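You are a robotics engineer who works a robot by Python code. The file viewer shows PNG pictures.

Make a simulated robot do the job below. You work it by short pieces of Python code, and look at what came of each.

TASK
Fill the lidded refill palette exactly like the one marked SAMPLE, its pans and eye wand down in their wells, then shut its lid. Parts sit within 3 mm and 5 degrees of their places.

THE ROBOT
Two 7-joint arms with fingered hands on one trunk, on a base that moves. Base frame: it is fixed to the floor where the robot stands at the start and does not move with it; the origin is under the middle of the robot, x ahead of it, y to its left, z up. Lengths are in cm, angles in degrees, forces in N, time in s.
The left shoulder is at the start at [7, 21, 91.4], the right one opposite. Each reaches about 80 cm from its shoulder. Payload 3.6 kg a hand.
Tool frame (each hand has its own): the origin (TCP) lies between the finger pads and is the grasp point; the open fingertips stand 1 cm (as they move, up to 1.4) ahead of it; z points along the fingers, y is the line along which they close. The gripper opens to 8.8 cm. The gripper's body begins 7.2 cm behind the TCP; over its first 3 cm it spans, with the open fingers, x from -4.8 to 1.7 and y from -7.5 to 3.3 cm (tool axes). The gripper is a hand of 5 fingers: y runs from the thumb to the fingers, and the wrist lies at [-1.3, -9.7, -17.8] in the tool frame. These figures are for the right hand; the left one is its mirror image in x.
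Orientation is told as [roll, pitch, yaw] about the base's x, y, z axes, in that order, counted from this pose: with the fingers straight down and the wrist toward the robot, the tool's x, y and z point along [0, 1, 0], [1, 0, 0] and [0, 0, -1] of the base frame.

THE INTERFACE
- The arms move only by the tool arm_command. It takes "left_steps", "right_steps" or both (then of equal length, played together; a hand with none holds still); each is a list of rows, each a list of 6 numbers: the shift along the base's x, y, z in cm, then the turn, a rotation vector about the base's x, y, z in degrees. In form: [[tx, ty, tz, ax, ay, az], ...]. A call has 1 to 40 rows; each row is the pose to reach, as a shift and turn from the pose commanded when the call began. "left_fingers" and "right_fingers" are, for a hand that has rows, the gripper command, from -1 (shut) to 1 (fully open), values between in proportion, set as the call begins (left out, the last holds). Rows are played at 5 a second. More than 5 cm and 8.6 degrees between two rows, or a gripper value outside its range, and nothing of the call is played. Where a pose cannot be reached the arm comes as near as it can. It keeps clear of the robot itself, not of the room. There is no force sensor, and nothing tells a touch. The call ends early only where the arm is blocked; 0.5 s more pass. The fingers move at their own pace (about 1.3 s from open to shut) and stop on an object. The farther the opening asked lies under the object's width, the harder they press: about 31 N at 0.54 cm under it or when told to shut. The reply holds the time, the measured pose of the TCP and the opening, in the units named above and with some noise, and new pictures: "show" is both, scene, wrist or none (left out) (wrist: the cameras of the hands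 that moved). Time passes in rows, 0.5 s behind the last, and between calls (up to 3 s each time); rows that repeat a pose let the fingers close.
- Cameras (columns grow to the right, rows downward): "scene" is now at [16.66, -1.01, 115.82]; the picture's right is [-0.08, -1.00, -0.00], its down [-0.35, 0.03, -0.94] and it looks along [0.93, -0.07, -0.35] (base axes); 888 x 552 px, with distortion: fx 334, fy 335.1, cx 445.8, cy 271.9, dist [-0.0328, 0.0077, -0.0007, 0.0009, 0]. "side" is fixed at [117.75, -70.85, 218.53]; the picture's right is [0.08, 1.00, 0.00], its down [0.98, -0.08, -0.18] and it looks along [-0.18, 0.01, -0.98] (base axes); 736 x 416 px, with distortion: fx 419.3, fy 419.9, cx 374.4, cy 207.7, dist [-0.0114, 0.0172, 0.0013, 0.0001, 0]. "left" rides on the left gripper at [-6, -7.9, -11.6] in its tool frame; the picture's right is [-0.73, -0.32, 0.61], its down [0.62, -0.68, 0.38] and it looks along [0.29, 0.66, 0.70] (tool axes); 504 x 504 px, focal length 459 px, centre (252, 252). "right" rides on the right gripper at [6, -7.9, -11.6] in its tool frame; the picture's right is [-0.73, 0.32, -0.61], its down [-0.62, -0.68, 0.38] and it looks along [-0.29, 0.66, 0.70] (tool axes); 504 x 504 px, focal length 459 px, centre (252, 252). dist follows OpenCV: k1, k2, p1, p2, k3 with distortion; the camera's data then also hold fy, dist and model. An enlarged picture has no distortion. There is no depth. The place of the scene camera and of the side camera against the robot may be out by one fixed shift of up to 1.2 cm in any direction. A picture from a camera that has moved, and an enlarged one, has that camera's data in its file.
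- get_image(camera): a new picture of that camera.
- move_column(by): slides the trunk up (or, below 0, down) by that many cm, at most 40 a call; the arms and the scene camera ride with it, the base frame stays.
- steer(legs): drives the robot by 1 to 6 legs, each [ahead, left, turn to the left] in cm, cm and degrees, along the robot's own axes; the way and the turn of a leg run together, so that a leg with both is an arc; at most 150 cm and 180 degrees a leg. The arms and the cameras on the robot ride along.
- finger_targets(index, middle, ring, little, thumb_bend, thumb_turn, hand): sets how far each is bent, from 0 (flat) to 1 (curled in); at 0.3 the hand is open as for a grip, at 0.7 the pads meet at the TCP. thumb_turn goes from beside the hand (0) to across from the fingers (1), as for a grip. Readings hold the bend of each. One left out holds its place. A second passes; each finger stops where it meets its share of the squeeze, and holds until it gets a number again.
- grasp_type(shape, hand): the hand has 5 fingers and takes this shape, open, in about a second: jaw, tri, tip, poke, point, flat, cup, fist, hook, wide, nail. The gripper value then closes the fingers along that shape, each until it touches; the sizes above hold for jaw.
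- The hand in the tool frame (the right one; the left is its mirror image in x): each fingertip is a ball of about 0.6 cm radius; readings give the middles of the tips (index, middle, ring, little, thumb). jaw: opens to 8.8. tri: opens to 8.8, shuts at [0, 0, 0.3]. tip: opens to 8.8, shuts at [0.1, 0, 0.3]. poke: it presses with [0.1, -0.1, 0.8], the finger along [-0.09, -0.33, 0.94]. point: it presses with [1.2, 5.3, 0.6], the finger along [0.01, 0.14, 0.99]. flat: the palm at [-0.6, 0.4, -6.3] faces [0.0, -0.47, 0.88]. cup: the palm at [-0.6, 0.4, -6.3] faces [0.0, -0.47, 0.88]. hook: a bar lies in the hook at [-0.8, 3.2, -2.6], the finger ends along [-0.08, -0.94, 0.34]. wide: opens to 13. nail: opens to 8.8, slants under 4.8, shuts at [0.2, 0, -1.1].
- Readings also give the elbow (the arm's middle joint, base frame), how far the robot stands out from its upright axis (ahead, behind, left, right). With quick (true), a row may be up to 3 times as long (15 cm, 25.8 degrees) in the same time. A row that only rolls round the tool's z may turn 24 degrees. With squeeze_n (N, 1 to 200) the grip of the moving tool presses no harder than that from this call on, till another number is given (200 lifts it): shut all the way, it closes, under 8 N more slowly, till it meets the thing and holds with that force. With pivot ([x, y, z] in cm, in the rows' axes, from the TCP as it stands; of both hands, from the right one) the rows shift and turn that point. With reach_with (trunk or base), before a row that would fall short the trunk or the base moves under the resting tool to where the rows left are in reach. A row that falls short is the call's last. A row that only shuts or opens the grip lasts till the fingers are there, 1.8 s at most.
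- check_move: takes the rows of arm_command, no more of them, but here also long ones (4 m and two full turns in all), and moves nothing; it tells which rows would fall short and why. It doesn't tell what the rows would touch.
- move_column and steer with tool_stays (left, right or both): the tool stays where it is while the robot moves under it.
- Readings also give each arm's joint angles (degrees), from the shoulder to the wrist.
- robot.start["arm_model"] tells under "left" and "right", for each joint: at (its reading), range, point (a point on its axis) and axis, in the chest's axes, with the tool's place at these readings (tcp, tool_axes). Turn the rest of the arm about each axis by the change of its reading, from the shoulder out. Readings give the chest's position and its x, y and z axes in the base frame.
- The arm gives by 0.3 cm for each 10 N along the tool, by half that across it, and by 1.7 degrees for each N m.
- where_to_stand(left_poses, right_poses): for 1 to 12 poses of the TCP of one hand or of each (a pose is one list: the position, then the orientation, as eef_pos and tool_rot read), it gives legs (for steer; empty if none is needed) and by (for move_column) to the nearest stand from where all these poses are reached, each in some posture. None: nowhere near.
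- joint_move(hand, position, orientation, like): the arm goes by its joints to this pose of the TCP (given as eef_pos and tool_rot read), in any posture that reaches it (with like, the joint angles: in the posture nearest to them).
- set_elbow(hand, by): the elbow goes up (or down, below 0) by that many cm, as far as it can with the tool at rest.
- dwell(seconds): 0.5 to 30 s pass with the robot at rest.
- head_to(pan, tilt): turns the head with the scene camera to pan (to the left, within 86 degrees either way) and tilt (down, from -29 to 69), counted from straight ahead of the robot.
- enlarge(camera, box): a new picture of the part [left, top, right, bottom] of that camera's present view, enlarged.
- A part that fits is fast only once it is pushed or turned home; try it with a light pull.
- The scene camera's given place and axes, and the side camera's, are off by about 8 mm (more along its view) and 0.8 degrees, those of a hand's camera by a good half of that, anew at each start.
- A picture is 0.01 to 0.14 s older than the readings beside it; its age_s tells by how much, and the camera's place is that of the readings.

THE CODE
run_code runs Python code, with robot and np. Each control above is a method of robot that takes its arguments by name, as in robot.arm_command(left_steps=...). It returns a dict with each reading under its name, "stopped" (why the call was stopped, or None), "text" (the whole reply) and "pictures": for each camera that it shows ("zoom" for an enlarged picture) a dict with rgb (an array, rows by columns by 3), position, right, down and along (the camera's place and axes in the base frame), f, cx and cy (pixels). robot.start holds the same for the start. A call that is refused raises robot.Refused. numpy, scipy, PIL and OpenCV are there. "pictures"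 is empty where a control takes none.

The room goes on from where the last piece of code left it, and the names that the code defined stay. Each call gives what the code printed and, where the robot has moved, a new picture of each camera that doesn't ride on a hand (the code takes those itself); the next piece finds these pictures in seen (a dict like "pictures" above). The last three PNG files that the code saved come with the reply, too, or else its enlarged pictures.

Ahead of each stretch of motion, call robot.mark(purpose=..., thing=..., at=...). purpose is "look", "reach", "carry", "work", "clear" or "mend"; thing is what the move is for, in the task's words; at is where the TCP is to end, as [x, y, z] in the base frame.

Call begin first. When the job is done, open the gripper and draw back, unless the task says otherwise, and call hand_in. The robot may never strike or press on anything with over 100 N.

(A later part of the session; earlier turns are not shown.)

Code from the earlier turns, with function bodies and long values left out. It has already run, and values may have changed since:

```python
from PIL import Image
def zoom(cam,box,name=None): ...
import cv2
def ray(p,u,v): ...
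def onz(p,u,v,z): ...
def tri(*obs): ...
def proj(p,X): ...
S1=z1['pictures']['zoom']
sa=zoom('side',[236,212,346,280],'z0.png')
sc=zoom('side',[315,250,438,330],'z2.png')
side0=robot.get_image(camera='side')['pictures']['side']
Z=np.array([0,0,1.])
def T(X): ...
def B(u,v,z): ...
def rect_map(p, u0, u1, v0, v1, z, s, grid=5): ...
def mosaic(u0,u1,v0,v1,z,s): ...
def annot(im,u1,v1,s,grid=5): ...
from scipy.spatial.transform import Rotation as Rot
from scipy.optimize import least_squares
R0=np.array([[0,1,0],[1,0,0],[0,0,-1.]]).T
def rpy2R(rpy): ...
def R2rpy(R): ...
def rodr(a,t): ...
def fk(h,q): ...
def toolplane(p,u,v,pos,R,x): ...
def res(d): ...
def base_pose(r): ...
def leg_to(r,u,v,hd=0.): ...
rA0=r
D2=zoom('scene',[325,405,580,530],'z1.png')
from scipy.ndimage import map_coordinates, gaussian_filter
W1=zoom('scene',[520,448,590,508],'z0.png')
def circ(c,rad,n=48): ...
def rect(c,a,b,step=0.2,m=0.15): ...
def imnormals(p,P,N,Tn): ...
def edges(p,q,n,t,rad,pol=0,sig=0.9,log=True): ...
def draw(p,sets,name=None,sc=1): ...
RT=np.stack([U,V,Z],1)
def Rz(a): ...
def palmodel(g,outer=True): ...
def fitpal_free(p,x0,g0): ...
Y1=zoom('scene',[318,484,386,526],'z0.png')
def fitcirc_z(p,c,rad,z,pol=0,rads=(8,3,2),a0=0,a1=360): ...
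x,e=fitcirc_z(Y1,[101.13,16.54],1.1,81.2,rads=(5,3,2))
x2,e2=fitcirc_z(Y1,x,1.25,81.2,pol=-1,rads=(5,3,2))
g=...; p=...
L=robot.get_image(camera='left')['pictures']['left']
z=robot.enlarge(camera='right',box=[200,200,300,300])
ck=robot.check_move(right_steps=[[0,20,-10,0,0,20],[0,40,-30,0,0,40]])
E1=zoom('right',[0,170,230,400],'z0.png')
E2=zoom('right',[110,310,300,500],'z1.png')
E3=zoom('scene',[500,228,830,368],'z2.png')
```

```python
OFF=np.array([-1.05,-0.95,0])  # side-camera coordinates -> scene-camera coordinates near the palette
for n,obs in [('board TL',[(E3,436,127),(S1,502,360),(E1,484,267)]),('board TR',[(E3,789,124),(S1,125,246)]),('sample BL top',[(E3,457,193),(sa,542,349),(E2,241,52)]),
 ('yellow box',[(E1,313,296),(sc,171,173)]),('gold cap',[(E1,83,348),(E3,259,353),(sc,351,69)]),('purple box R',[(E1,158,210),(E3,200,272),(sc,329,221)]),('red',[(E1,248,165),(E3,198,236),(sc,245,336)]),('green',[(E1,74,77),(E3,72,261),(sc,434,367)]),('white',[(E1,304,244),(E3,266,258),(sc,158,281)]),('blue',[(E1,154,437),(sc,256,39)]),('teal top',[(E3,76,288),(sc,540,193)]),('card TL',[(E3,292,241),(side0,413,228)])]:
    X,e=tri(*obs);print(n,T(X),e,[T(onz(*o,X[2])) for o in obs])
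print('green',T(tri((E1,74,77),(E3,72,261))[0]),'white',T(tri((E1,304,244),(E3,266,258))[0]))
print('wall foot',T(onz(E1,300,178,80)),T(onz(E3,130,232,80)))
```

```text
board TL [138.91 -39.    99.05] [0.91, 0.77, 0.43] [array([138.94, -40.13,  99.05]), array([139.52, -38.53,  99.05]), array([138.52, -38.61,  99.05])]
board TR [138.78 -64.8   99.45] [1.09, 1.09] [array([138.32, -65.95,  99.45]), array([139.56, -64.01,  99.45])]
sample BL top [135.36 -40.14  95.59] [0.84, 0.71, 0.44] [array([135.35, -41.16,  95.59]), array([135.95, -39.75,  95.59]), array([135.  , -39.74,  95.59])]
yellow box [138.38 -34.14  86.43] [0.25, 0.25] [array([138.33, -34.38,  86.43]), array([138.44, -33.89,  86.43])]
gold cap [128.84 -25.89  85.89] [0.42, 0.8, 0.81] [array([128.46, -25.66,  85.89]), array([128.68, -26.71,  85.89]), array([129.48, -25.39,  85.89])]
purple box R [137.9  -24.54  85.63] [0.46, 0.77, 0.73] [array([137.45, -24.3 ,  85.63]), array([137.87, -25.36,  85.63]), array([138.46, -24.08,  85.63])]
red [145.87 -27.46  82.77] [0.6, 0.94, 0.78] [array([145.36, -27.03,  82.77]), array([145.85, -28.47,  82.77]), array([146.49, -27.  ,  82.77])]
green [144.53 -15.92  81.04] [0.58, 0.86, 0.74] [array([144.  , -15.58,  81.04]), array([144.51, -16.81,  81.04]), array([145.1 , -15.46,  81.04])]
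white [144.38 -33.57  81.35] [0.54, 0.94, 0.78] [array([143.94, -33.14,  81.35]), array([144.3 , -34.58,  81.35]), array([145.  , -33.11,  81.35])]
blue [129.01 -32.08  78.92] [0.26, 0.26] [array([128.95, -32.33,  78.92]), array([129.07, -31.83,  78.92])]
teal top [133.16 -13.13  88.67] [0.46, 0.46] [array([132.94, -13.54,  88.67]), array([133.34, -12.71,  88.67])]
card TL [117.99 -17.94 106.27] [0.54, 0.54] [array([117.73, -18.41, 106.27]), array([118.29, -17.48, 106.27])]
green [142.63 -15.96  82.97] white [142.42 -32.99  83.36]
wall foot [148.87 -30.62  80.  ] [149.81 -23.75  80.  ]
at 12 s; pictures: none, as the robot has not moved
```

```python
from scipy.spatial.transform import Slerp
from scipy.interpolate import CubicSpline, PchipInterpolator
ST={'r':rA0}
def pose(u,v,z,yaw=0,roll=0,pitch=0):
    return B(u,v,z), RT@Rot.from_euler('ZYX',[yaw,pitch,roll],degrees=True).as_matrix()@R0
def unpose(P):
    a=Rot.from_matrix(RT.T@P[1]@R0.T).as_euler('ZYX',degrees=True);return np.r_[T(P[0]),a[0],a[2],a[1]]
def cur(h): r=ST['r'];return np.array(r[h+'_eef_pos'],float),rpy2R(r[h+'_tool_rot'])
def densify(h,wps,start=None,n=400):
    X=np.array([unpose(cur(h)) if start is None else start]+[list(w)+[0]*(6-len(w)) for w in wps],float)
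    d=np.maximum(np.linalg.norm(np.diff(X[:,:3],axis=0),axis=1),np.linalg.norm(np.diff(X[:,3:],axis=0),axis=1)*0.55)+1e-6
    s=np.r_[0,np.cumsum(d)];f=PchipInterpolator(s,X,axis=0) if len(X)>2 else (lambda t:X[0]+(t/s[-1])[:,None]*(X[1]-X[0]))
    Y=f(np.linspace(0,s[-1],n))
    Rs=Rot.from_euler('ZYX',Y[:,[3,5,4]],degrees=True);da=np.degrees((Rs[1:]*Rs[:-1].inv()).magnitude())
    L=np.r_[0,np.cumsum(np.maximum(np.linalg.norm(np.diff(Y[:,:3],axis=0),axis=1),da*5/8.6)+1e-9)]
    return Y,L
def profile(L,vmax,v0,v1,acc=1.0):
    # step lengths rising from v0 and falling to v1
    for n in range(1,200):
        k=np.arange(n);st=np.minimum(vmax,np.minimum(v0+acc*k,v1+acc*0.8*(n-1-k)))
        if st.sum()>=L: return np.cumsum(st)/st.sum()
def plan(h,wps,vmax=4.2,v0=1.0,v1=0.6,start=None,n=None,acc=1.0):
    Y,L=densify(h,wps,start);f=profile(L[-1],vmax,v0,v1,acc)
    if n and n!=len(f): f=np.interp(np.arange(1,n+1)/n,np.arange(len(f)+1)/len(f),np.r_[0,f])
    return np.stack([np.interp(f*L[-1],L,Y[:,k]) for k in range(6)],1)
def torows(h,Y):
    p0,Rc=cur(h);rows=[]
    for y in Y:
        p,R=pose(*y);rows.append(np.r_[p-p0,np.degrees(Rot.from_matrix(R@Rc.T).as_rotvec())].round(3).tolist())
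    return rows
def show(r,hs=('left','right')):
    for h in hs:
        print(h,unpose(cur(h)),'w',r[h+'_width'],'elbow',T(r[h+'_elbow']),'q',r[h+'_joint angles'])
    print('t',r['time_s'],'chest',T(r['chest position']),'stopped',r['stopped'])
def call(**kw):
    r=robot.arm_command(**kw);ST['r']=r
    if r['stopped'] or 'short' in r['text']: print('!!',r['text'])
    return r
def go(left=None,right=None,lf=None,rf=None,sq=None,dry=False,**kw):
    W={h:w for h,w in(('left',left),('right',right)) if w is not None}
    Y={h:plan(h,w,**kw) for h,w in W.items()};n=max(len(y) for y in Y.values())
    Y={h:plan(h,w,n=n,**kw) for h,w in W.items()}
    a={h+'_steps':torows(h,y) for h,y in Y.items()}
    if dry:
        c=robot.check_move(**a);print(n,'rows;',' | '.join(l for l in c['text'].split('\n') if 'fingertips' not in l));return Y
    if lf is not None:a['left_fingers']=lf
    if rf is not None:a['right_fingers']=rf
    if sq is not None:a['squeeze_n']=sq
    r=call(**a);show(r,W.keys());return r
def mark(purpose,thing,w): robot.mark(purpose=purpose,thing=thing,at=B(*w[:3]).round(1).tolist())
# ---------- collision model (table frame, scene-camera coordinates)
def obox(c,half,yaw=0,pitch=0): return ('b',np.array(c,float),np.array(half,float),Rot.from_euler('ZY',[yaw,pitch],degrees=True).as_matrix())
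def stand(u,v,a,b,top,yaw=0): return obox([u,v,(80+top)/2],[a/2,b/2,(top-80)/2],yaw)
def cyl(u,v,r,top): return ('c',np.array([u,v,80.]),r,top)
def slab(p0,p1,v0,v1,th,back=True):
    p0=np.array(p0,float);p1=np.array(p1,float);d=p1-p0;L=np.linalg.norm(d);a=np.degrees(np.arctan2(d[0],d[1]));n=np.array([d[1],-d[0]])/L
    c=(p0+p1)/2+n*th/2;return obox([c[0],(v0+v1)/2,c[1]],[th/2,abs(v1-v0)/2,L/2],0,a)
OBS={}
def sdf(o,P):
    if o[0]=='b':
        q=np.abs((P-o[1])@o[3])-o[2];return np.linalg.norm(np.maximum(q,0),axis=1)+np.minimum(q.max(1),0)
    q=np.stack([np.linalg.norm(P[:,:2]-o[1][:2],axis=1)-o[2],P[:,2]-o[3]],1);return np.linalg.norm(np.maximum(q,0),axis=1)+np.minimum(q.max(1),0)
def build_obs(du=-0.8,dv=-0.6):
    O={}
    O['table']=obox([122+du,-50,78],[28,104,2]);O['wall']=obox([160.4+du,-50,100],[10,200,100])
    O['palette']=stand(127.75+du,3.05+dv,17.2,23.5,82.0)
    O['lidwin']=slab((137.6+du,81.2),(142.3+du,97.9),-8.7+dv,14.8+dv,0.3)
    O['lidL']=slab((136.5+du,81.5),(141.2+du,98.2),14.4+dv,14.8+dv,1.4);O['lidR']=slab((136.5+du,81.5),(141.2+du,98.2),-8.8+dv,-8.4+dv,1.4)
    O['lidT']=slab((141.1+du,97.8),(141.5+du,99.2),-8.8+dv,14.8+dv,1.4)
    O['card']=slab((103.5+du,80.2),(118.3+du,106.6),-17.4+dv,-59.5+dv,0.4)
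    for k,v in enumerate((-25.5,-50.5)): O[f'fin{k}']=slab((103.5+du,80.2),(114+du,99),v+dv-.3,v+dv+.3,7)
    O['board']=slab((124.3+du,80.5),(139.6+du,99.3),-38.4+dv,-64.2+dv,0.5)
    O['sample']=slab((122.9+du,81.9),(134.8+du,96.6),-39.6+dv,-63+dv,2)
    O['sbase']=stand(132.5+du,-51.3+dv,17,26,80.5)
    for n,a in dict(tealbox=(133.4,-12.5,5.4,2.5,88.7,-8),purplecube=(126.8,-13.5,2.4,2.4,83.6,-5),pinkcube=(113.8,-4.5,2.4,2.4,83.4,-5),redcube=(113,-13.9,2.4,2.4,83.4,15),purplebox=(137.3,-21.8,2.2,5.3,85.8,30),goldbottle=(129.5,-25.3,2.2,3.8,84.3,35),yellowbox=(138.6,-34,2.6,4.6,86.6,-5),basebottle=(144.3,1.3,2.3,3.8,88.8,0),tray=(105.5,38.7,17.6,25.4,83.9,0),greydiv=(118.5,38,4,22,84.8,0),pinkdiv=(125,38.5,7,15.5,83.7,0)).items():
        O[n]=stand(a[0]+du,a[1]+dv,*a[2:])
    for n,a in dict(jar=(120.8,22.8,2.5,83.8),clear1=(132.1,27.3,1.1,83.2),clear2=(121.9,-12.8,1.1,84),clear3=(128.5,-19,1.1,84),lipstick=(140.3,8,1.1,86.6),pinkcyl=(140.8,-7.6,1.4,83.4),goldcap=(129.5,-25.4,0.9,86),redcap=(146.5,-27,1.1,82.9),ring1=(104.7,4.2,1.15,81),ring2=(112.8,1,1.15,81),ring3=(115.2,-9.3,1.15,81)).items():
        O[n]=cyl(a[0]+du,a[1]+dv,*a[2:])
    return O
OBS.update(build_obs())
def caps(a,b,r0,r1=None,n=None):
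    a=np.array(a,float);b=np.array(b,float);r1=r0 if r1 is None else r1
    n=n or max(2,int(np.linalg.norm(b-a)/(0.6*min(r0,r1)))+1);t=np.linspace(0,1,n)[:,None]
    return np.hstack([a+t*(b-a),r0+t*(r1-r0)])
def handmodel(h,w=3.6):
    yi=w/2+0.58;yt=-w/2-0.66
    G={'tips':np.vstack([caps([0,yi,0.3],[0.1,yi+0.35,-1.0],0.58),caps([0,yt,0.25],[0,yt-0.3,-1.6],0.66)]),
       'index':np.vstack([caps([0.1,yi+0.35,-1.0],[0.2,yi*0.5+1.8,-2.9],0.65),caps([0.2,yi*0.5+1.8,-2.9],[0.6,2.3,-6.6],0.7,0.9)]),
       'thumb':np.vstack([caps([0,yt-0.3,-1.6],[0,-2.2,-4.3],0.8,0.95),caps([0,-2.2,-4.3],[0,-2.6,-8.2],1.1,1.9)]),
       'curled':np.vstack([caps([-1.1,2.9,-2.5],[-1,0.3,-2.6],0.62),caps([-2.4,2.6,-2.9],[-2.2,0.1,-3.2],0.62),caps([-3.6,1.8,-3.7],[-3.2,-0.1,-3.9],0.6),caps([-1.1,2.9,-2.5],[-1.1,2.5,-6.6],0.7,0.9),caps([-2.4,2.6,-2.9],[-2.5,2.3,-6.7],0.7,0.9),caps([-3.6,1.8,-3.7],[-3.9,1.6,-7],0.65,0.9)]),
       'palm':np.vstack([caps([x,1.7,-7.2],[-1.3+(x+1.3)*0.6,-4,-11],1.4,1.9) for x in(0.6,-1.3,-3.4)]),
       'flange':caps([-1.3,-5.6,-12.4],[-1.3,-7.2,-14.5],3.2,3.5),
       'cam':np.vstack([caps([6.15,-8.2,-11.95],[6.6,-9.2,-13],1.9),caps([6.5,-9,-13],[1.5,-6.5,-13.4],0.9),caps([6.5,-10,-14],[2,-9,-16],0.6)]),
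       'wrist':np.array([[-1.3,-9.7,-17.8,4.9]])}
    if h=='left':
        for k in G:G[k]=G[k]*[-1,1,1,1]
    return G
def clear(h,y,w=3.6,elbow=None,sh=None,skip=(),extra=None):
    p,R=pose(*y);G={k:np.c_[T(g[:,:3]@R.T+p),g[:,3]] for k,g in handmodel(h,w).items()}
    if elbow is not None:
        G['fore']=caps(G['wrist'][0,:3],elbow,3.9,4.6,10)
        if sh is not None:G['upper']=caps(elbow,sh,5,5,10)
    names=sum([[k]*len(g) for k,g in G.items()],[]);A=np.vstack(list(G.values()));tip=np.array([n=='tips' for n in names]);out=[]
    for n,o in {**OBS,**(extra or {})}.items():
        if n in skip: continue
        d=sdf(o,A[:,:3])-A[:,3]
        if n in('table','palette'): d=np.where(tip,9,d)
        i=d.argmin();out.append((round(float(d[i]),2),n,names[i]))
    return sorted(out)
def pathclear(h,Y,w=3.6,k=4,**kw):
    best={}
    for i,y in enumerate(Y):
        for d,n,part in clear(h,y,w,**kw)[:5]:
            if n not in best or d<best[n][0]:best[n]=(d,n,part,i)
    print(h,'clearance',sorted(best.values())[:k])
def armclear(h,w=3.6):
    r=ST['r'];c=np.array(r['chest position']);A=np.array(r['chest axes'])
    sh=T(c+np.array([6.78,21 if h=='left' else -21,0])@A)
    print(h,'now',clear(h,unpose(cur(h)),w,T(r[h+'_elbow']),sh)[:4])
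print(unpose(cur('right')),unpose(cur('left')))
Y=go(right=[(112,-8,118,15),(106,8,99,32)],dry=True);pathclear('right',Y['right'])
print(clear('right',(101.15,16.6,81.2,40,0,0))[:4])
```

```text
[115.95 -28.5  128.36  -0.8    0.1    0.  ] [125.67  11.16 130.13  -0.8    0.1    0.1 ]
16 rows; every row is in reach
right clearance [(9.0, 'palette', 'tips', 0), (9.0, 'table', 'tips', 0), (14.92, 'card', 'tips', 6), (17.2, 'ring1', 'tips', 15)]
[(1.55, 'table', 'index'), (6.03, 'tray', 'index'), (9.0, 'palette', 'tips'), (9.62, 'ring1', 'curled')]
at 12 s; pictures: scene, side
```

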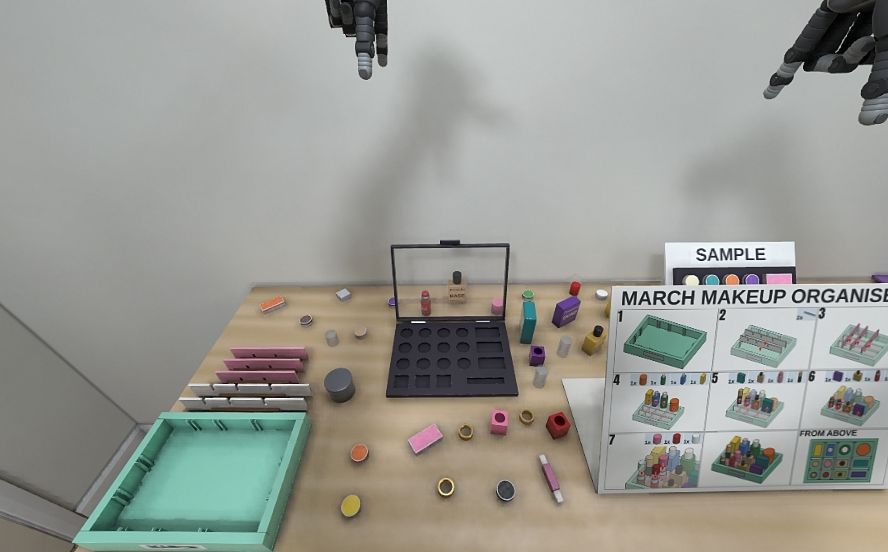

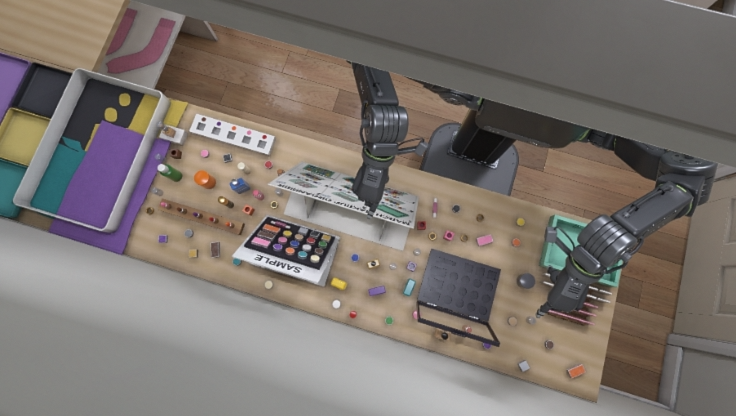

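```python
def gv(w): return float(np.clip(2*w/8.6-1,-1,1))
mark('reach','yellow round pan',(101.15,16.6,81.2))
r=go(right=[(113,-17,121,4),(109.5,-4,107,10)],rf=gv(3.9),v1=1.2)
armclear('right')
print(r['right_fingertips'],r['right_bend'])
def snap(h,name=None):
    p=robot.get_image(camera=h)['pictures'][h]
    if name: Image.fromarray(p['rgb']).save(name)
    return p
p=snap('right','h.png')
print(proj(p,B(126.6,2,81.2)))
```

```text
right [109.52  -3.89 107.13  10.1   -0.     0.1 ] w 3.93 elbow [ 92.72 -33.81 133.54] q [143.4, 37.0, -118.1, 134.7, 86.8, -61.6, 86.3]
t 15.8 chest [ 69.77   3.9  113.43] stopped None
right now [(9.0, 'palette', 'tips'), (9.0, 'table', 'tips'), (12.28, 'card', 'curled'), (21.49, 'fin0', 'curled')]
[[-0.02, 2.55, 0.42], [-0.69, -0.23, -4.03], [-2.07, -0.57, -4.62], [-3.1, -0.7, -5.18], [-0.03, -2.71, 0.2]] [0.51, 0.93, 0.95, 0.96, 0.51, 1.0]
[[123.18 241.22]]
at 16 s; pictures: scene, side, h.png
```

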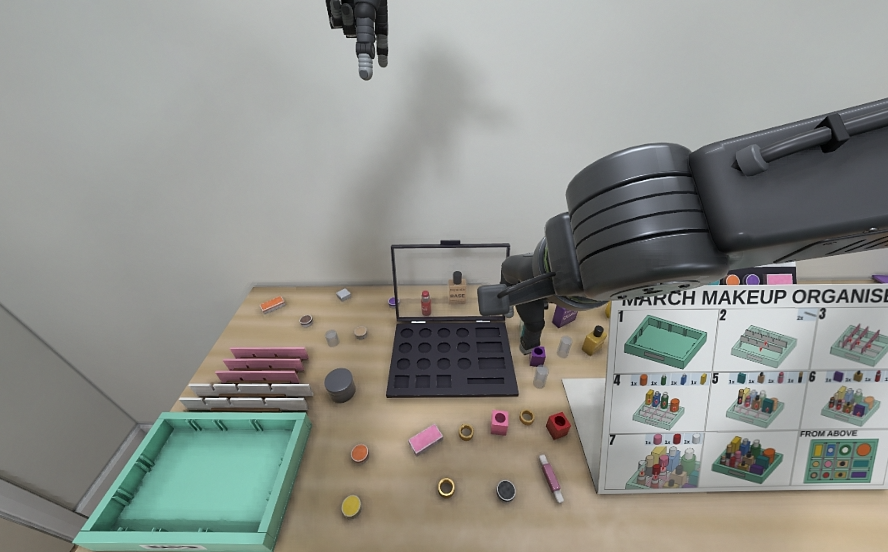

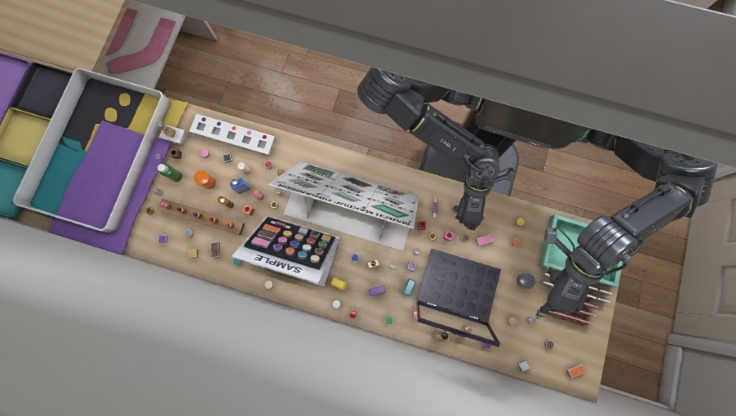

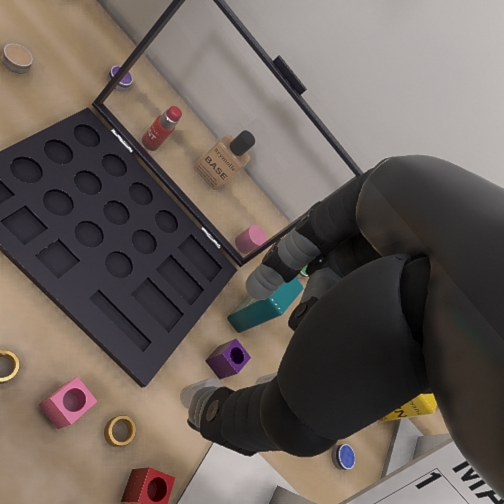

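```python
CAL={k:np.zeros(6) for k in('left','right','scene','side')}   # dt(3), drot(3,deg) in the camera's own axes
def grab(cam,box=None):
    g=robot.enlarge(camera=cam,box=[int(round(b)) for b in box]) if box is not None else robot.get_image(camera=cam)
    p=dict(g['pictures']['zoom' if box is not None else cam]);p['cx']-=0.5;p['cy']-=0.5;p['cam']=cam
    Rn=np.stack([p['right'],p['down'],p['along']],1);p['Rn']=Rot.from_matrix(Rn).as_matrix();p['pn']=np.array(p['position'],float)
    return fix(p)
def setpose(p,pos,R):
    p['position']=pos;p['right'],p['down'],p['along']=R.T;return p
def campose(p,c): return p['pn']+p['Rn']@c[:3],p['Rn']@Rot.from_rotvec(np.radians(c[3:6])).as_matrix()
def fix(p): return setpose(p,*campose(p,CAL[p['cam']]))
def camR(p): return np.stack([p['right'],p['down'],p['along']],1)
def boxaround(cam,X,margin=6,minsize=84):
    p=grab(cam);q=proj(p,X);lo=q.min(0)-margin;hi=q.max(0)+margin;H,W=p['rgb'].shape[:2]
    s=max(hi[0]-lo[0],(hi[1]-lo[1])*W/H,minsize*W/504);s=min(s,W);hh=s*H/W;c=(lo+hi)/2
    x0=np.clip(c[0]-s/2,0,W-s);y0=np.clip(c[1]-hh/2,0,H-hh);return [x0,y0,x0+s,y0+hh]
def handmask(p,h,grow=0.25):
    r=ST['r'];pos,R=cur(h);tp=np.array(r[h+'_fingertips']);w=tp[0,1]-tp[4,1]-1.24
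    G=handmodel(h,w);A=np.vstack([G[k] for k in G if not(k in('cam','wrist','flange') and p['cam']==h)])
    A[:,1]+=(tp[0,1]+tp[4,1]+0.08)/2*np.clip(1+A[:,2]/6,0,1)
    X=A[:,:3]@R.T+pos;dep=(X-p['position'])@p['along'];k=dep>2.5
    q=proj(p,X[k]);m=np.zeros(p['rgb'].shape[:2],np.uint8)
    for a,rad,d in zip(q,A[k,3],dep[k]):
        if np.abs(a).max()<2e4: cv2.circle(m,(int(a[0]),int(a[1])),int((rad+grow)/d*p['f']),1,-1)
    return m
G=np.array([3.89,2.69,2.69,2.69,5.1,-11.12,1.29,6.78,-9.62,-5.835,-8.57,8.57,-15.2,8.32])
PAL=np.array([126.61,5.47,81.25,-0.5,0,0])
def Tpal(x): return B(*x[:3]),RT@Rz(x[3])@Rot.from_rotvec(np.radians([x[4],x[5],0])).as_matrix()
def inmask(m,q):
    H,W=m.shape;i=np.clip(np.round(q).astype(int),0,[W-1,H-1]);return m[i[:,1],i[:,0]]>0
def fitedges(ps,mod,x,rads,prior=None,masks=None,pol=0,thr=2.0,fs=0.5,sel=None):
    x=np.array(x,float)
    for rad in rads:
        D=[]
        for k,p in enumerate(ps):
            P,N,Tn=mod(x);q,n,t=imnormals(p,P,N,Tn);e,w=edges(p,q,n,t,rad,pol);ok=(w>thr)&((P-p['position'])@p['along']>2)
            if masks is not None: ok&=~inmask(masks[k],q)
            if sel is not None: ok&=sel(p,P,N)
            D.append((p,e,n,ok))
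        def f(x):
            P=mod(x)[0];return np.concatenate([((proj(p,P[ok])-e[ok])*n[ok]).sum(1) for p,e,n,ok in D if ok.any()])
        sc=max(fs,rad/5)
        def g(x):
            rr=f(x)/sc;rr=np.sign(rr)*np.sqrt(np.log1p(rr**2))
            return rr if prior is None else np.r_[rr,prior(x)]
        x=least_squares(g,x,x_scale=0.1,max_nfev=30).x
    rs=f(x);return x,D,(len(rs),int((abs(rs)<1).sum()),round(float(np.median(abs(rs))),2))
def palmod(x,outer=True):
    P,N=palmodel(G,outer);o,R=Tpal(x);return P@R.T+o,N@R.T,np.cross([0,0,1],N)@R.T
p=grab('right');m=handmask(p,'right')
im=p['rgb'].copy();im[m>0]=(im[m>0]*0.6+[0,80,0]).astype(np.uint8)
im=draw({**p,'rgb':im},[(proj(p,palmod(PAL)[0]),(255,0,0))],'h.png',2)
```

```text
at 16 s; pictures: h.png
```

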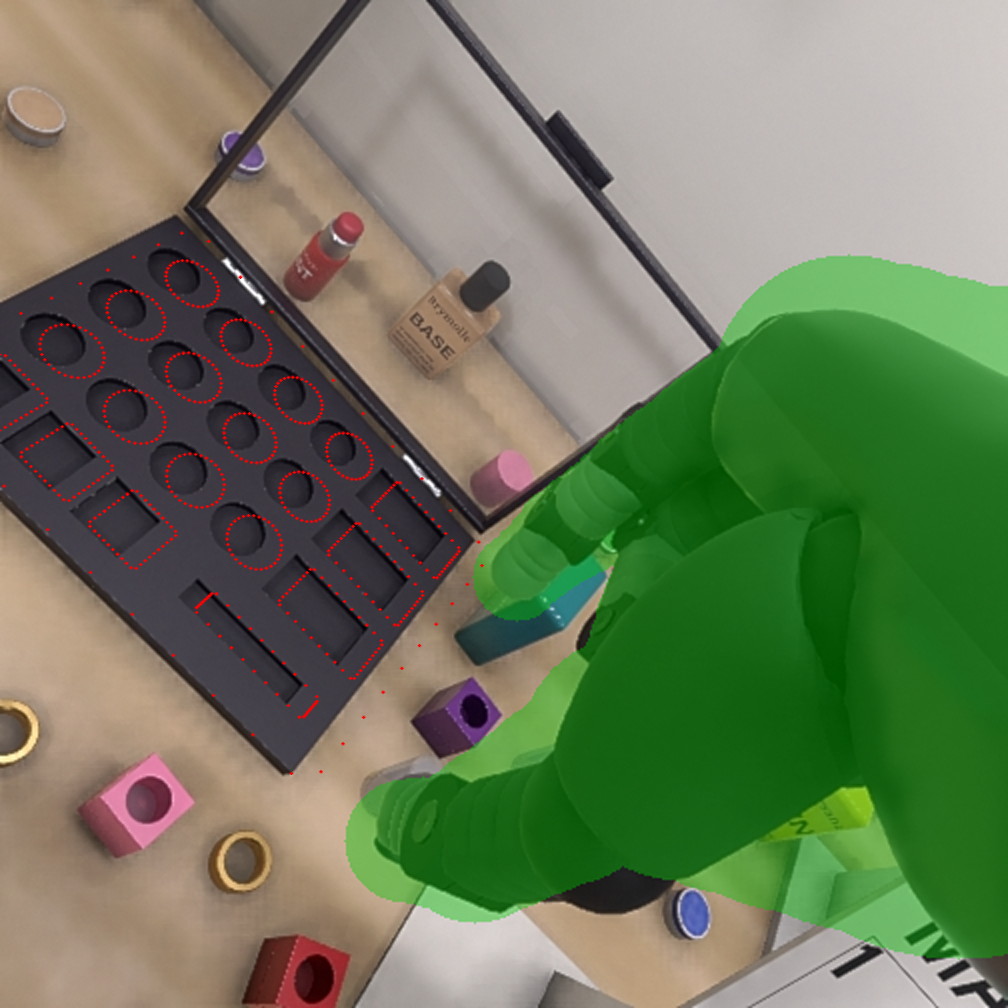

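```python
def tiles(cam,X,size=168,margin=4,maxn=6,h=None):
    p=grab(cam);q=proj(p,X);H,W=p['rgb'].shape[:2];ok=(q[:,0]>0)&(q[:,0]<W)&(q[:,1]>0)&(q[:,1]<H)&((X-p['position'])@p['along']>2)
    if h: ok&=~inmask(handmask(p,h),q)
    q=q[ok];out=[];sh=size*H/W
    while len(q)>12 and len(out)<maxn:
        best=None
        for x0 in np.arange(0,W-size+1,12):
            for y0 in np.arange(0,H-sh+1,12):
                k=(q[:,0]>x0+margin)&(q[:,0]<x0+size-margin)&(q[:,1]>y0+margin)&(q[:,1]<y0+sh-margin)
                if best is None or k.sum()>best[0]:best=(k.sum(),x0,y0,k)
        if best[0]<12:break
        out.append(grab(cam,[best[1],best[2],best[1]+size,best[2]+sh]));q=q[~best[3]]
    return out
def sheet(ps,sets,name,cols=3):
    ims=[draw(p,s) for p,s in zip(ps,sets)]
    cols=min(cols,len(ims))
    while len(ims)%cols: ims.append(np.zeros_like(ims[0]))
    Image.fromarray(np.vstack([np.hstack(ims[i:i+cols]) for i in range(0,len(ims),cols)])).save(name)
def edgesets(D,P):
    out=[]
    for p,e,n,ok in D:
        rs=np.abs(((proj(p,P)-e)*n).sum(1));out.append([(e[ok&(rs<1)],(0,255,0)),(e[ok&(rs>=1)],(255,0,0))])
    return out
pm=lambda x:palmod(x,False)
x0=PAL+[0,0.9,0,0,0,0]
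x,D,st=fitedges([p],pm,x0,(5,3,2),masks=[m],prior=lambda x:np.r_[x[4:]/1.0]);print(x,st)
ps=tiles('right',pm(x)[0],h='right')
x,D,st=fitedges(ps,pm,x,(3,2),masks=[handmask(q,'right') for q in ps]);print(x,st)
sheet(ps,edgesets(D,pm(x)[0]),'h.png')
VIEWS=[]
def addview(cam,D,kind,P,tag=None):
    VIEWS.append(dict(cam=cam,kind=kind,tag=tag,stand=ST.get('stand',0),D=[({k:v for k,v in p.items() if k!='rgb' and not isinstance(k,tuple)},e[ok],n[ok],np.where(ok)[0]) for p,e,n,ok in D if ok.any()],P=P))
addview('right',D,'pal',None)
```

```text
[126.62   6.45  80.89   0.31   0.09  -0.09] (632, 632, 0.14)
[126.63   6.45  80.87   0.35   0.16  -0.18] (952, 952, 0.11)
at 16 s; pictures: h.png
```

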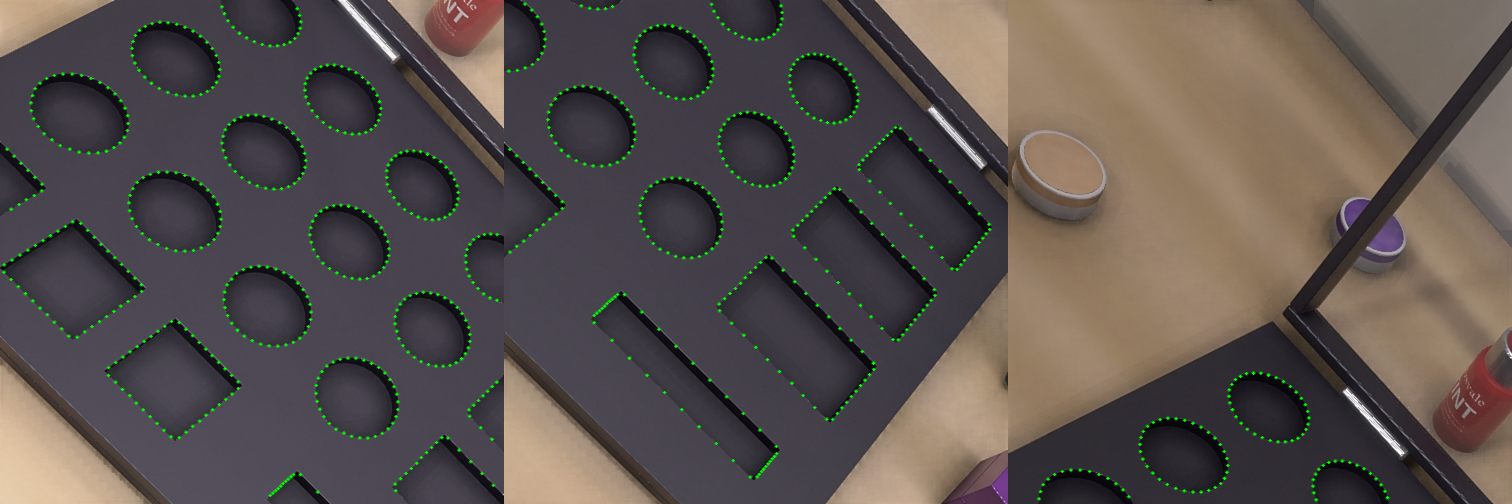

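```python
PAL=x.copy();PAL[4:]=0
OBS.update(build_obs(-0.9,0))
mark('reach','yellow round pan',(101.2,17.4,81.2))
Y=go(right=[(104,10,97,25,0,-2),(101.2,17.2,87,35,0,-3)],dry=True);pathclear('right',Y['right'])
r=go(right=[(104,10,97,25,0,-2),(101.2,17.2,87,35,0,-3)])
armclear('right')
p=grab('right');Image.fromarray(p['rgb']).save('h.png')
```

```text
12 rows; every row is in reach
right clearance [(7.4, 'tray', 'tips', 11), (7.49, 'table', 'index', 11), (9.0, 'palette', 'tips', 0), (11.97, 'ring1', 'tips', 10)]
right [101.13  17.08  86.87  34.7    0.3   -2.8 ] w 3.93 elbow [106.46 -12.29 117.41] q [99.2, -4.3, -114.6, 124.1, 40.8, -71.6, 109.1]
t 19.4 chest [ 69.84   4.06 113.66] stopped None
right now [(7.35, 'table', 'index'), (7.47, 'tray', 'tips'), (9.0, 'palette', 'tips'), (11.21, 'card', 'upper')]
at 19 s; pictures: scene, side, h.png
```

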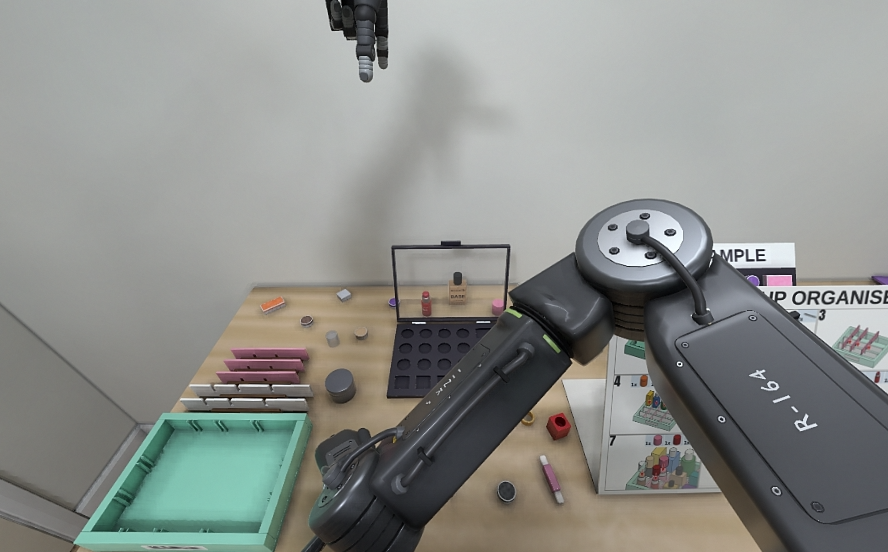

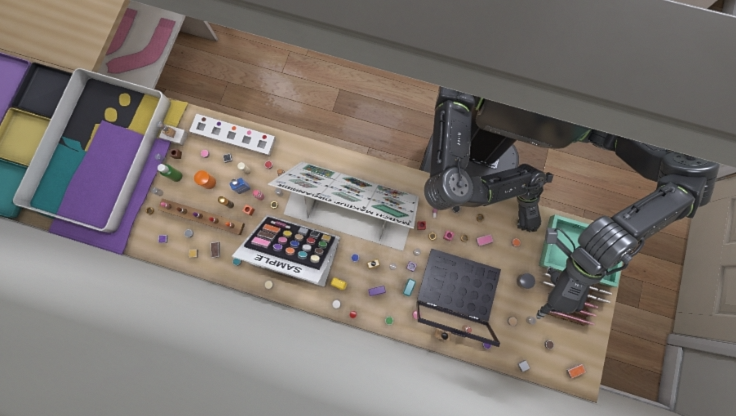

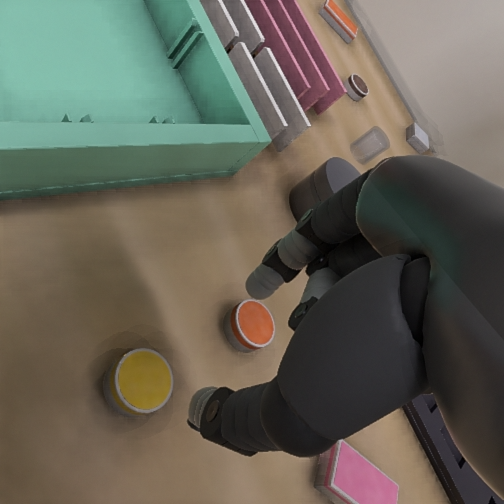

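```python
py_=grab('right',[95,338,179,422]);po_=grab('right',[210,283,294,367]);pt_=grab('right',[180,230,340,440])
Image.fromarray(np.hstack([py_['rgb'],po_['rgb'],pt_['rgb']])).save('h.png')
print(T(onz(p,143,380,81)),T(onz(p,254,323,81)))
```

```text
[100.54  17.2   81.  ] [107.48  17.39  81.  ]
at 19 s; pictures: h.png
```

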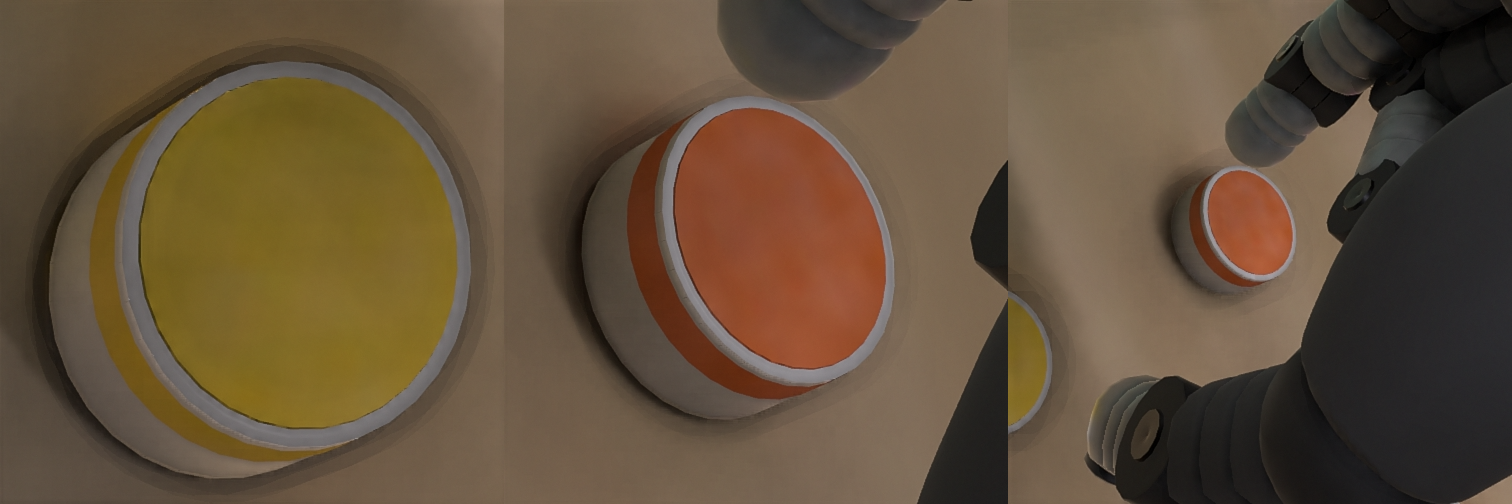

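```python
def frame(x):  # u,v,z,yaw,tiltx,tilty
    return B(*x[:3]),RT@Rz(x[3])@Rot.from_rotvec(np.radians([x[4],x[5],0])).as_matrix()
RD=dict(r1=1.17,R=1.3,b0=0.17,b1=0.5,H=1.2,rf=1.28)
def roundlocal(d,n=72):
    S=[circ([0,0,0],d['r1'],n),circ([0,0,-0.03],d['rf'],n),circ([0,0,-d['b0']],d['R'],n),circ([0,0,-d['b1']],d['R'],n),circ([0,0,-d['H']],d['R'],n)]
    return np.vstack([s[0] for s in S]),np.vstack([s[1] for s in S]),np.repeat(np.arange(5),n)
def mk(P,N,x):
    o,R=frame(x);return P@R.T+o,N@R.T,np.cross([0,0,1],N)@R.T
def facing(p,P,N):
    d=p['position']-P;d/=np.linalg.norm(d,axis=1)[:,None];return (d*N).sum(1)
def mksel(K,use=(0,1,2,3,4)):
    def sel(p,P,N):
        f=facing(p,P,N);return np.isin(K,use)&np.where(K==0,True,np.where(K==1,f<-0.1,f>0.15))
    return sel
outs=[];sets=[]
for q,c in((py_,[100.54,17.2,81]),(po_,[107.48,17.39,81])):
    P,N,K=roundlocal(RD)
    x,D,st=fitedges([q],lambda x:mk(P,N,np.r_[x,0,0,0]),c,(10,6,3),sel=mksel(K,(0,)),thr=1);print(x,st)
    def dd(x): return dict(r1=x[5],R=1.3,b0=x[6],b1=x[7],H=x[8],rf=x[9])
    mod=lambda x:mk(*roundlocal(dd(x))[:2],np.r_[x[:3],0,x[3:5]])
    x,D,st=fitedges([q],mod,np.r_[x,0,0,1.17,0.17,0.5,1.2,1.28],(6,4,2),sel=mksel(K),thr=1,prior=lambda x:x[3:5]/0.5);print(np.round(x,3).tolist(),st)
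    sets+=edgesets(D,mod(x)[0])
sheet([py_,po_],sets,'h.png')
```

```text
[100.7   17.2   80.89] (72, 72, 0.2)
[100.818, 17.203, 80.687, 0.131, -0.337, 1.182, 0.108, 0.497, 1.171, 1.306] (182, 178, 0.25)
[106.29  17.37  82.26] (54, 43, 0.37)
[106.72, 17.381, 81.824, 0.491, -0.015, 1.209, 0.255, 0.646, 1.191, 1.245] (128, 106, 0.35)
at 19 s; pictures: h.png
```

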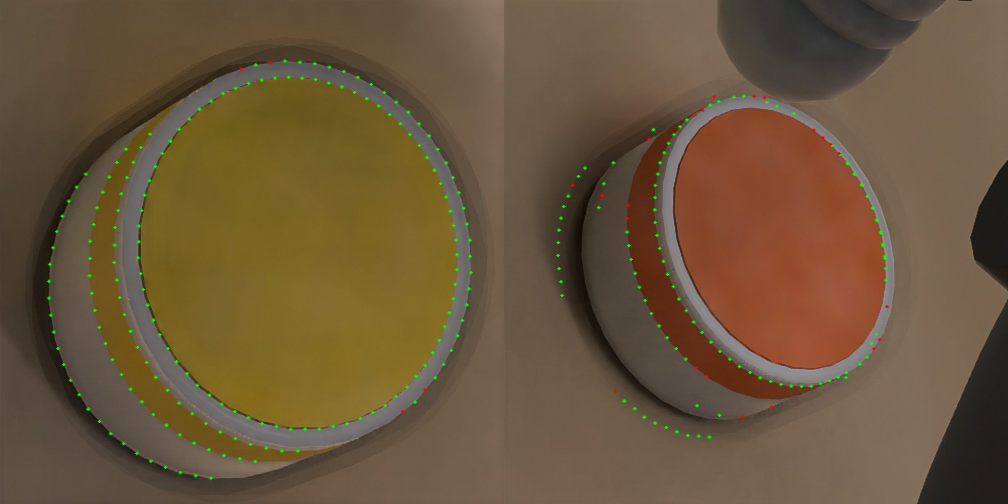

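```python
RD=dict(r1=1.18,R=1.3,b0=0.11,b1=0.5,H=1.17,rf=1.3)
def gradimg(p,sig):
    key=('_g',sig)
    if key not in p:
        im=np.log(p['rgb'].astype(np.float32)+25)*80
        p[key]=(np.stack([gaussian_filter(im[...,k],sig,order=(0,1)) for k in range(3)],-1),np.stack([gaussian_filter(im[...,k],sig,order=(1,0)) for k in range(3)],-1))
    return p[key]
def score(p,P,n,ok,sig):
    gx,gy=gradimg(p,sig);q=proj(p,P);H,W=gx.shape[:2];i=np.round(q).astype(int);k=ok&(i[:,0]>=0)&(i[:,0]<W)&(i[:,1]>=0)&(i[:,1]<H)
    g=gx[i[k,1],i[k,0]]*n[k,:1]+gy[i[k,1],i[k,0]]*n[k,1:];return np.sqrt(np.linalg.norm(g,axis=1)).sum()
def coarse(p,mod,x,sel=None,mask=None,rng=0.8,dz=(0,),dyaw=(0,),sig=1.5):
    # shift across the line of sight (keeps the size), optionally along it
    best=(-1,None);x=np.array(x,float)
    for a in dyaw:
        xa=x.copy()
        if len(dyaw)>1:xa[3]+=a
        P,N,Tn=mod(xa);q,n,t=imnormals(p,P,N,Tn);ok=np.ones(len(P),bool) if sel is None else sel(p,P,N)
        c=P.mean(0);d=c-p['position'];dep=np.linalg.norm(d);d/=dep;e1=np.cross(d,Z);e1/=np.linalg.norm(e1);e2=np.cross(d,e1)
        stp=max(sig*1.3*dep/p['f'],rng/22);gr=np.arange(-rng,rng+1e-6,stp)
        for s in dz:
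            for i in gr:
                for j in gr:
                    sh=i*e1+j*e2+s*d;k=ok if mask is None else ok&~inmask(mask,proj(p,P+sh))
                    sc_=score(p,P+sh,n,k,sig)
                    if sc_>best[0]:xb=xa.copy();xb[:3]+=T(sh);best=(sc_,xb)
    return best[1]
def fitround(q,c,mask=None,rng=0.4,tilt=0.5,use=(0,1,2,3,4),dz=(-0.5,0,0.5)):
    P,N,K=roundlocal(RD);sel=mksel(K,use);mod=lambda x:mk(P,N,x)
    x=coarse(q,mod,np.r_[c[:3],0,0,0],sel,mask,rng,dz,sig=2)
    x,D,st=fitedges([q],mod,x,(4,3,2),sel=sel,thr=1,prior=lambda x:np.r_[x[3]*10,x[4:]/tilt],masks=None if mask is None else [mask])
    return x,D,st,mod(x)[0]
sets=[]
for q,c,tag in((py_,[100.8,17.2,80.7],'yellow'),(po_,[107.8,17.39,80.7],'orange')):
    x,D,st,P=fitround(q,c);print(x,st);sets+=edgesets(D,P);addview('right',D,'round',None,tag)
pi_=grab('right',[225,235,309,319]);pth=grab('right',[170,365,254,449])
pos,R=cur('right');tp=np.array(r['right_fingertips']);print(tp)
def ball(p,c,rad,n=40):
    d=c-p['position'];d/=np.linalg.norm(d);e1=np.cross(d,p['down']);e1/=np.linalg.norm(e1);e2=np.cross(d,e1);a=np.arange(n)*2*np.pi/n
    return c+rad*(np.cos(a)[:,None]*e1+np.sin(a)[:,None]*e2)
sets+=[[(proj(pi_,ball(pi_,pos+R@tp[0],0.58)),(0,255,0))],[(proj(pth,ball(pth,pos+R@tp[4],0.66)),(0,255,0))]]
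sheet([py_,po_,pi_,pth],sets,'h.png',2)
```

```text
[100.81  17.2   80.71  -0.     0.14  -0.39] (182, 181, 0.3)
[107.89  17.41  80.74  -0.     0.12  -0.36] (193, 191, 0.27)
[[-0.02  2.55  0.42]
 [-0.69 -0.23 -4.03]
 [-2.07 -0.57 -4.62]
 [-3.1  -0.7  -5.18]
 [-0.03 -2.71  0.2 ]]
at 19 s; pictures: h.png
```

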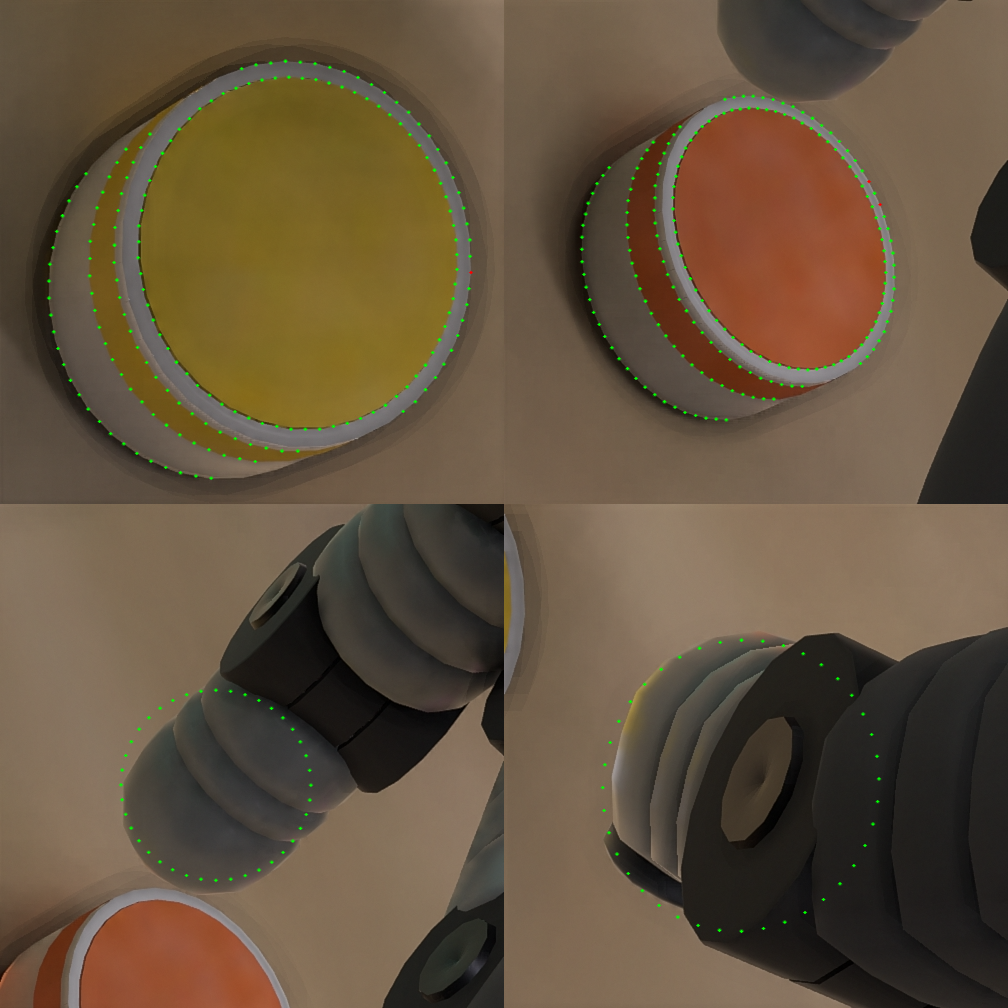

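```python
sd=grab('side',[490,195,570,255])
off=np.array([1.1,0.1,0])
Xi=pos+R@tp[0];Xt=pos+R@tp[4]
print(T(Xi),T(Xt))
draw(sd,[(proj(sd,ball(sd,Xi+B(*off),0.58)),(0,255,0)),(proj(sd,ball(sd,Xt+B(*off),0.66)),(0,255,255))],'h.png',2)
print(T(onz(sd,*proj(sd,B(109.28,17.57,81.2))[0],81.2)))
```

```text
[103.25  18.53  86.57] [98.93 15.52 86.54]
[109.28  17.57  81.2 ]
at 19 s; pictures: h.png
```

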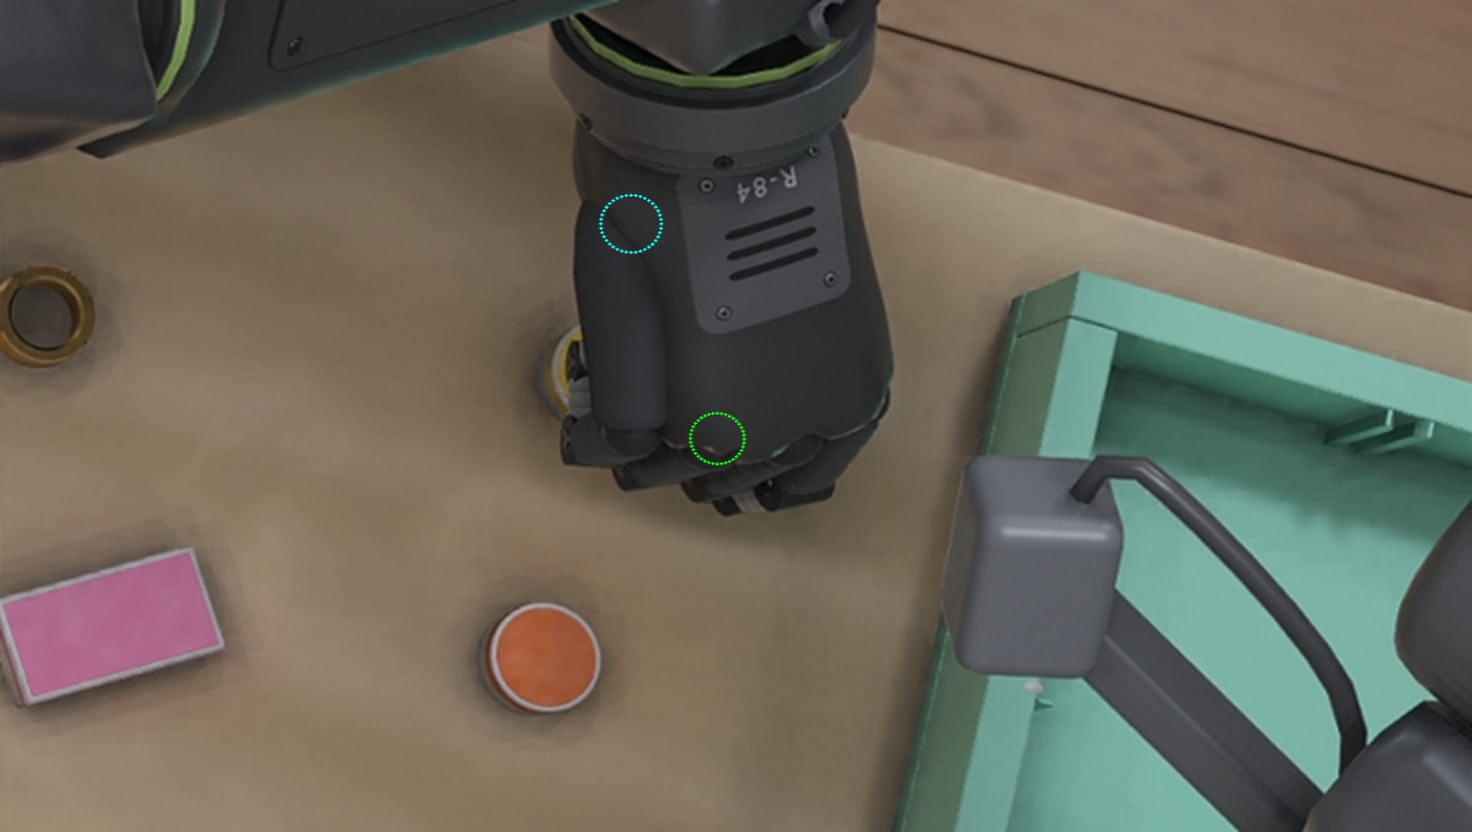

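```python
r=go(right=[(100.75,17.2,83.0,35,0,-3)])
def lookround(h,c,tag=None,rng=0.4,tilt=0.5,use=(0,1,2,3,4),name='h.png',dz=(-0.5,0,0.5),mask=True):
    q=grab(h,boxaround(h,mk(*roundlocal(RD)[:2],np.r_[c[:3],0,0,0])[0],10))
    x,D,st,P=fitround(q,c,handmask(q,h,0.05) if mask else None,rng,tilt,use,dz);print(tag,x,st)
    if tag: addview(h,D,'round',None,tag)
    if name: sheet([q],edgesets(D,P),name)
    return x,q,D,P
x,q1,D1_,P1=lookround('right',[100.81,17.2,80.71],'yellow',name=None)
x,q2,D2_,P2=lookround('right',[107.89,17.41,80.74],None,name=None)
p=grab('right')
sheet([p,q1,q2],[[]]+edgesets(D1_,P1)+edgesets(D2_,P2),'h.png')
```

```text
right [100.87  17.34  83.17  34.8   -0.    -3.2 ] w 3.93 elbow [106.92 -13.34 110.67] q [86.7, -2.9, -114.7, 121.3, 32.2, -77.0, 103.8]
t 20.7 chest [ 69.84   4.06 113.62] stopped None
yellow [100.84  17.36  80.7   -0.     0.05  -0.29] (173, 161, 0.32)
None [107.93  17.57  80.7   -0.     0.37   0.09] (67, 59, 0.36)
at 21 s; pictures: scene, side, h.png
```

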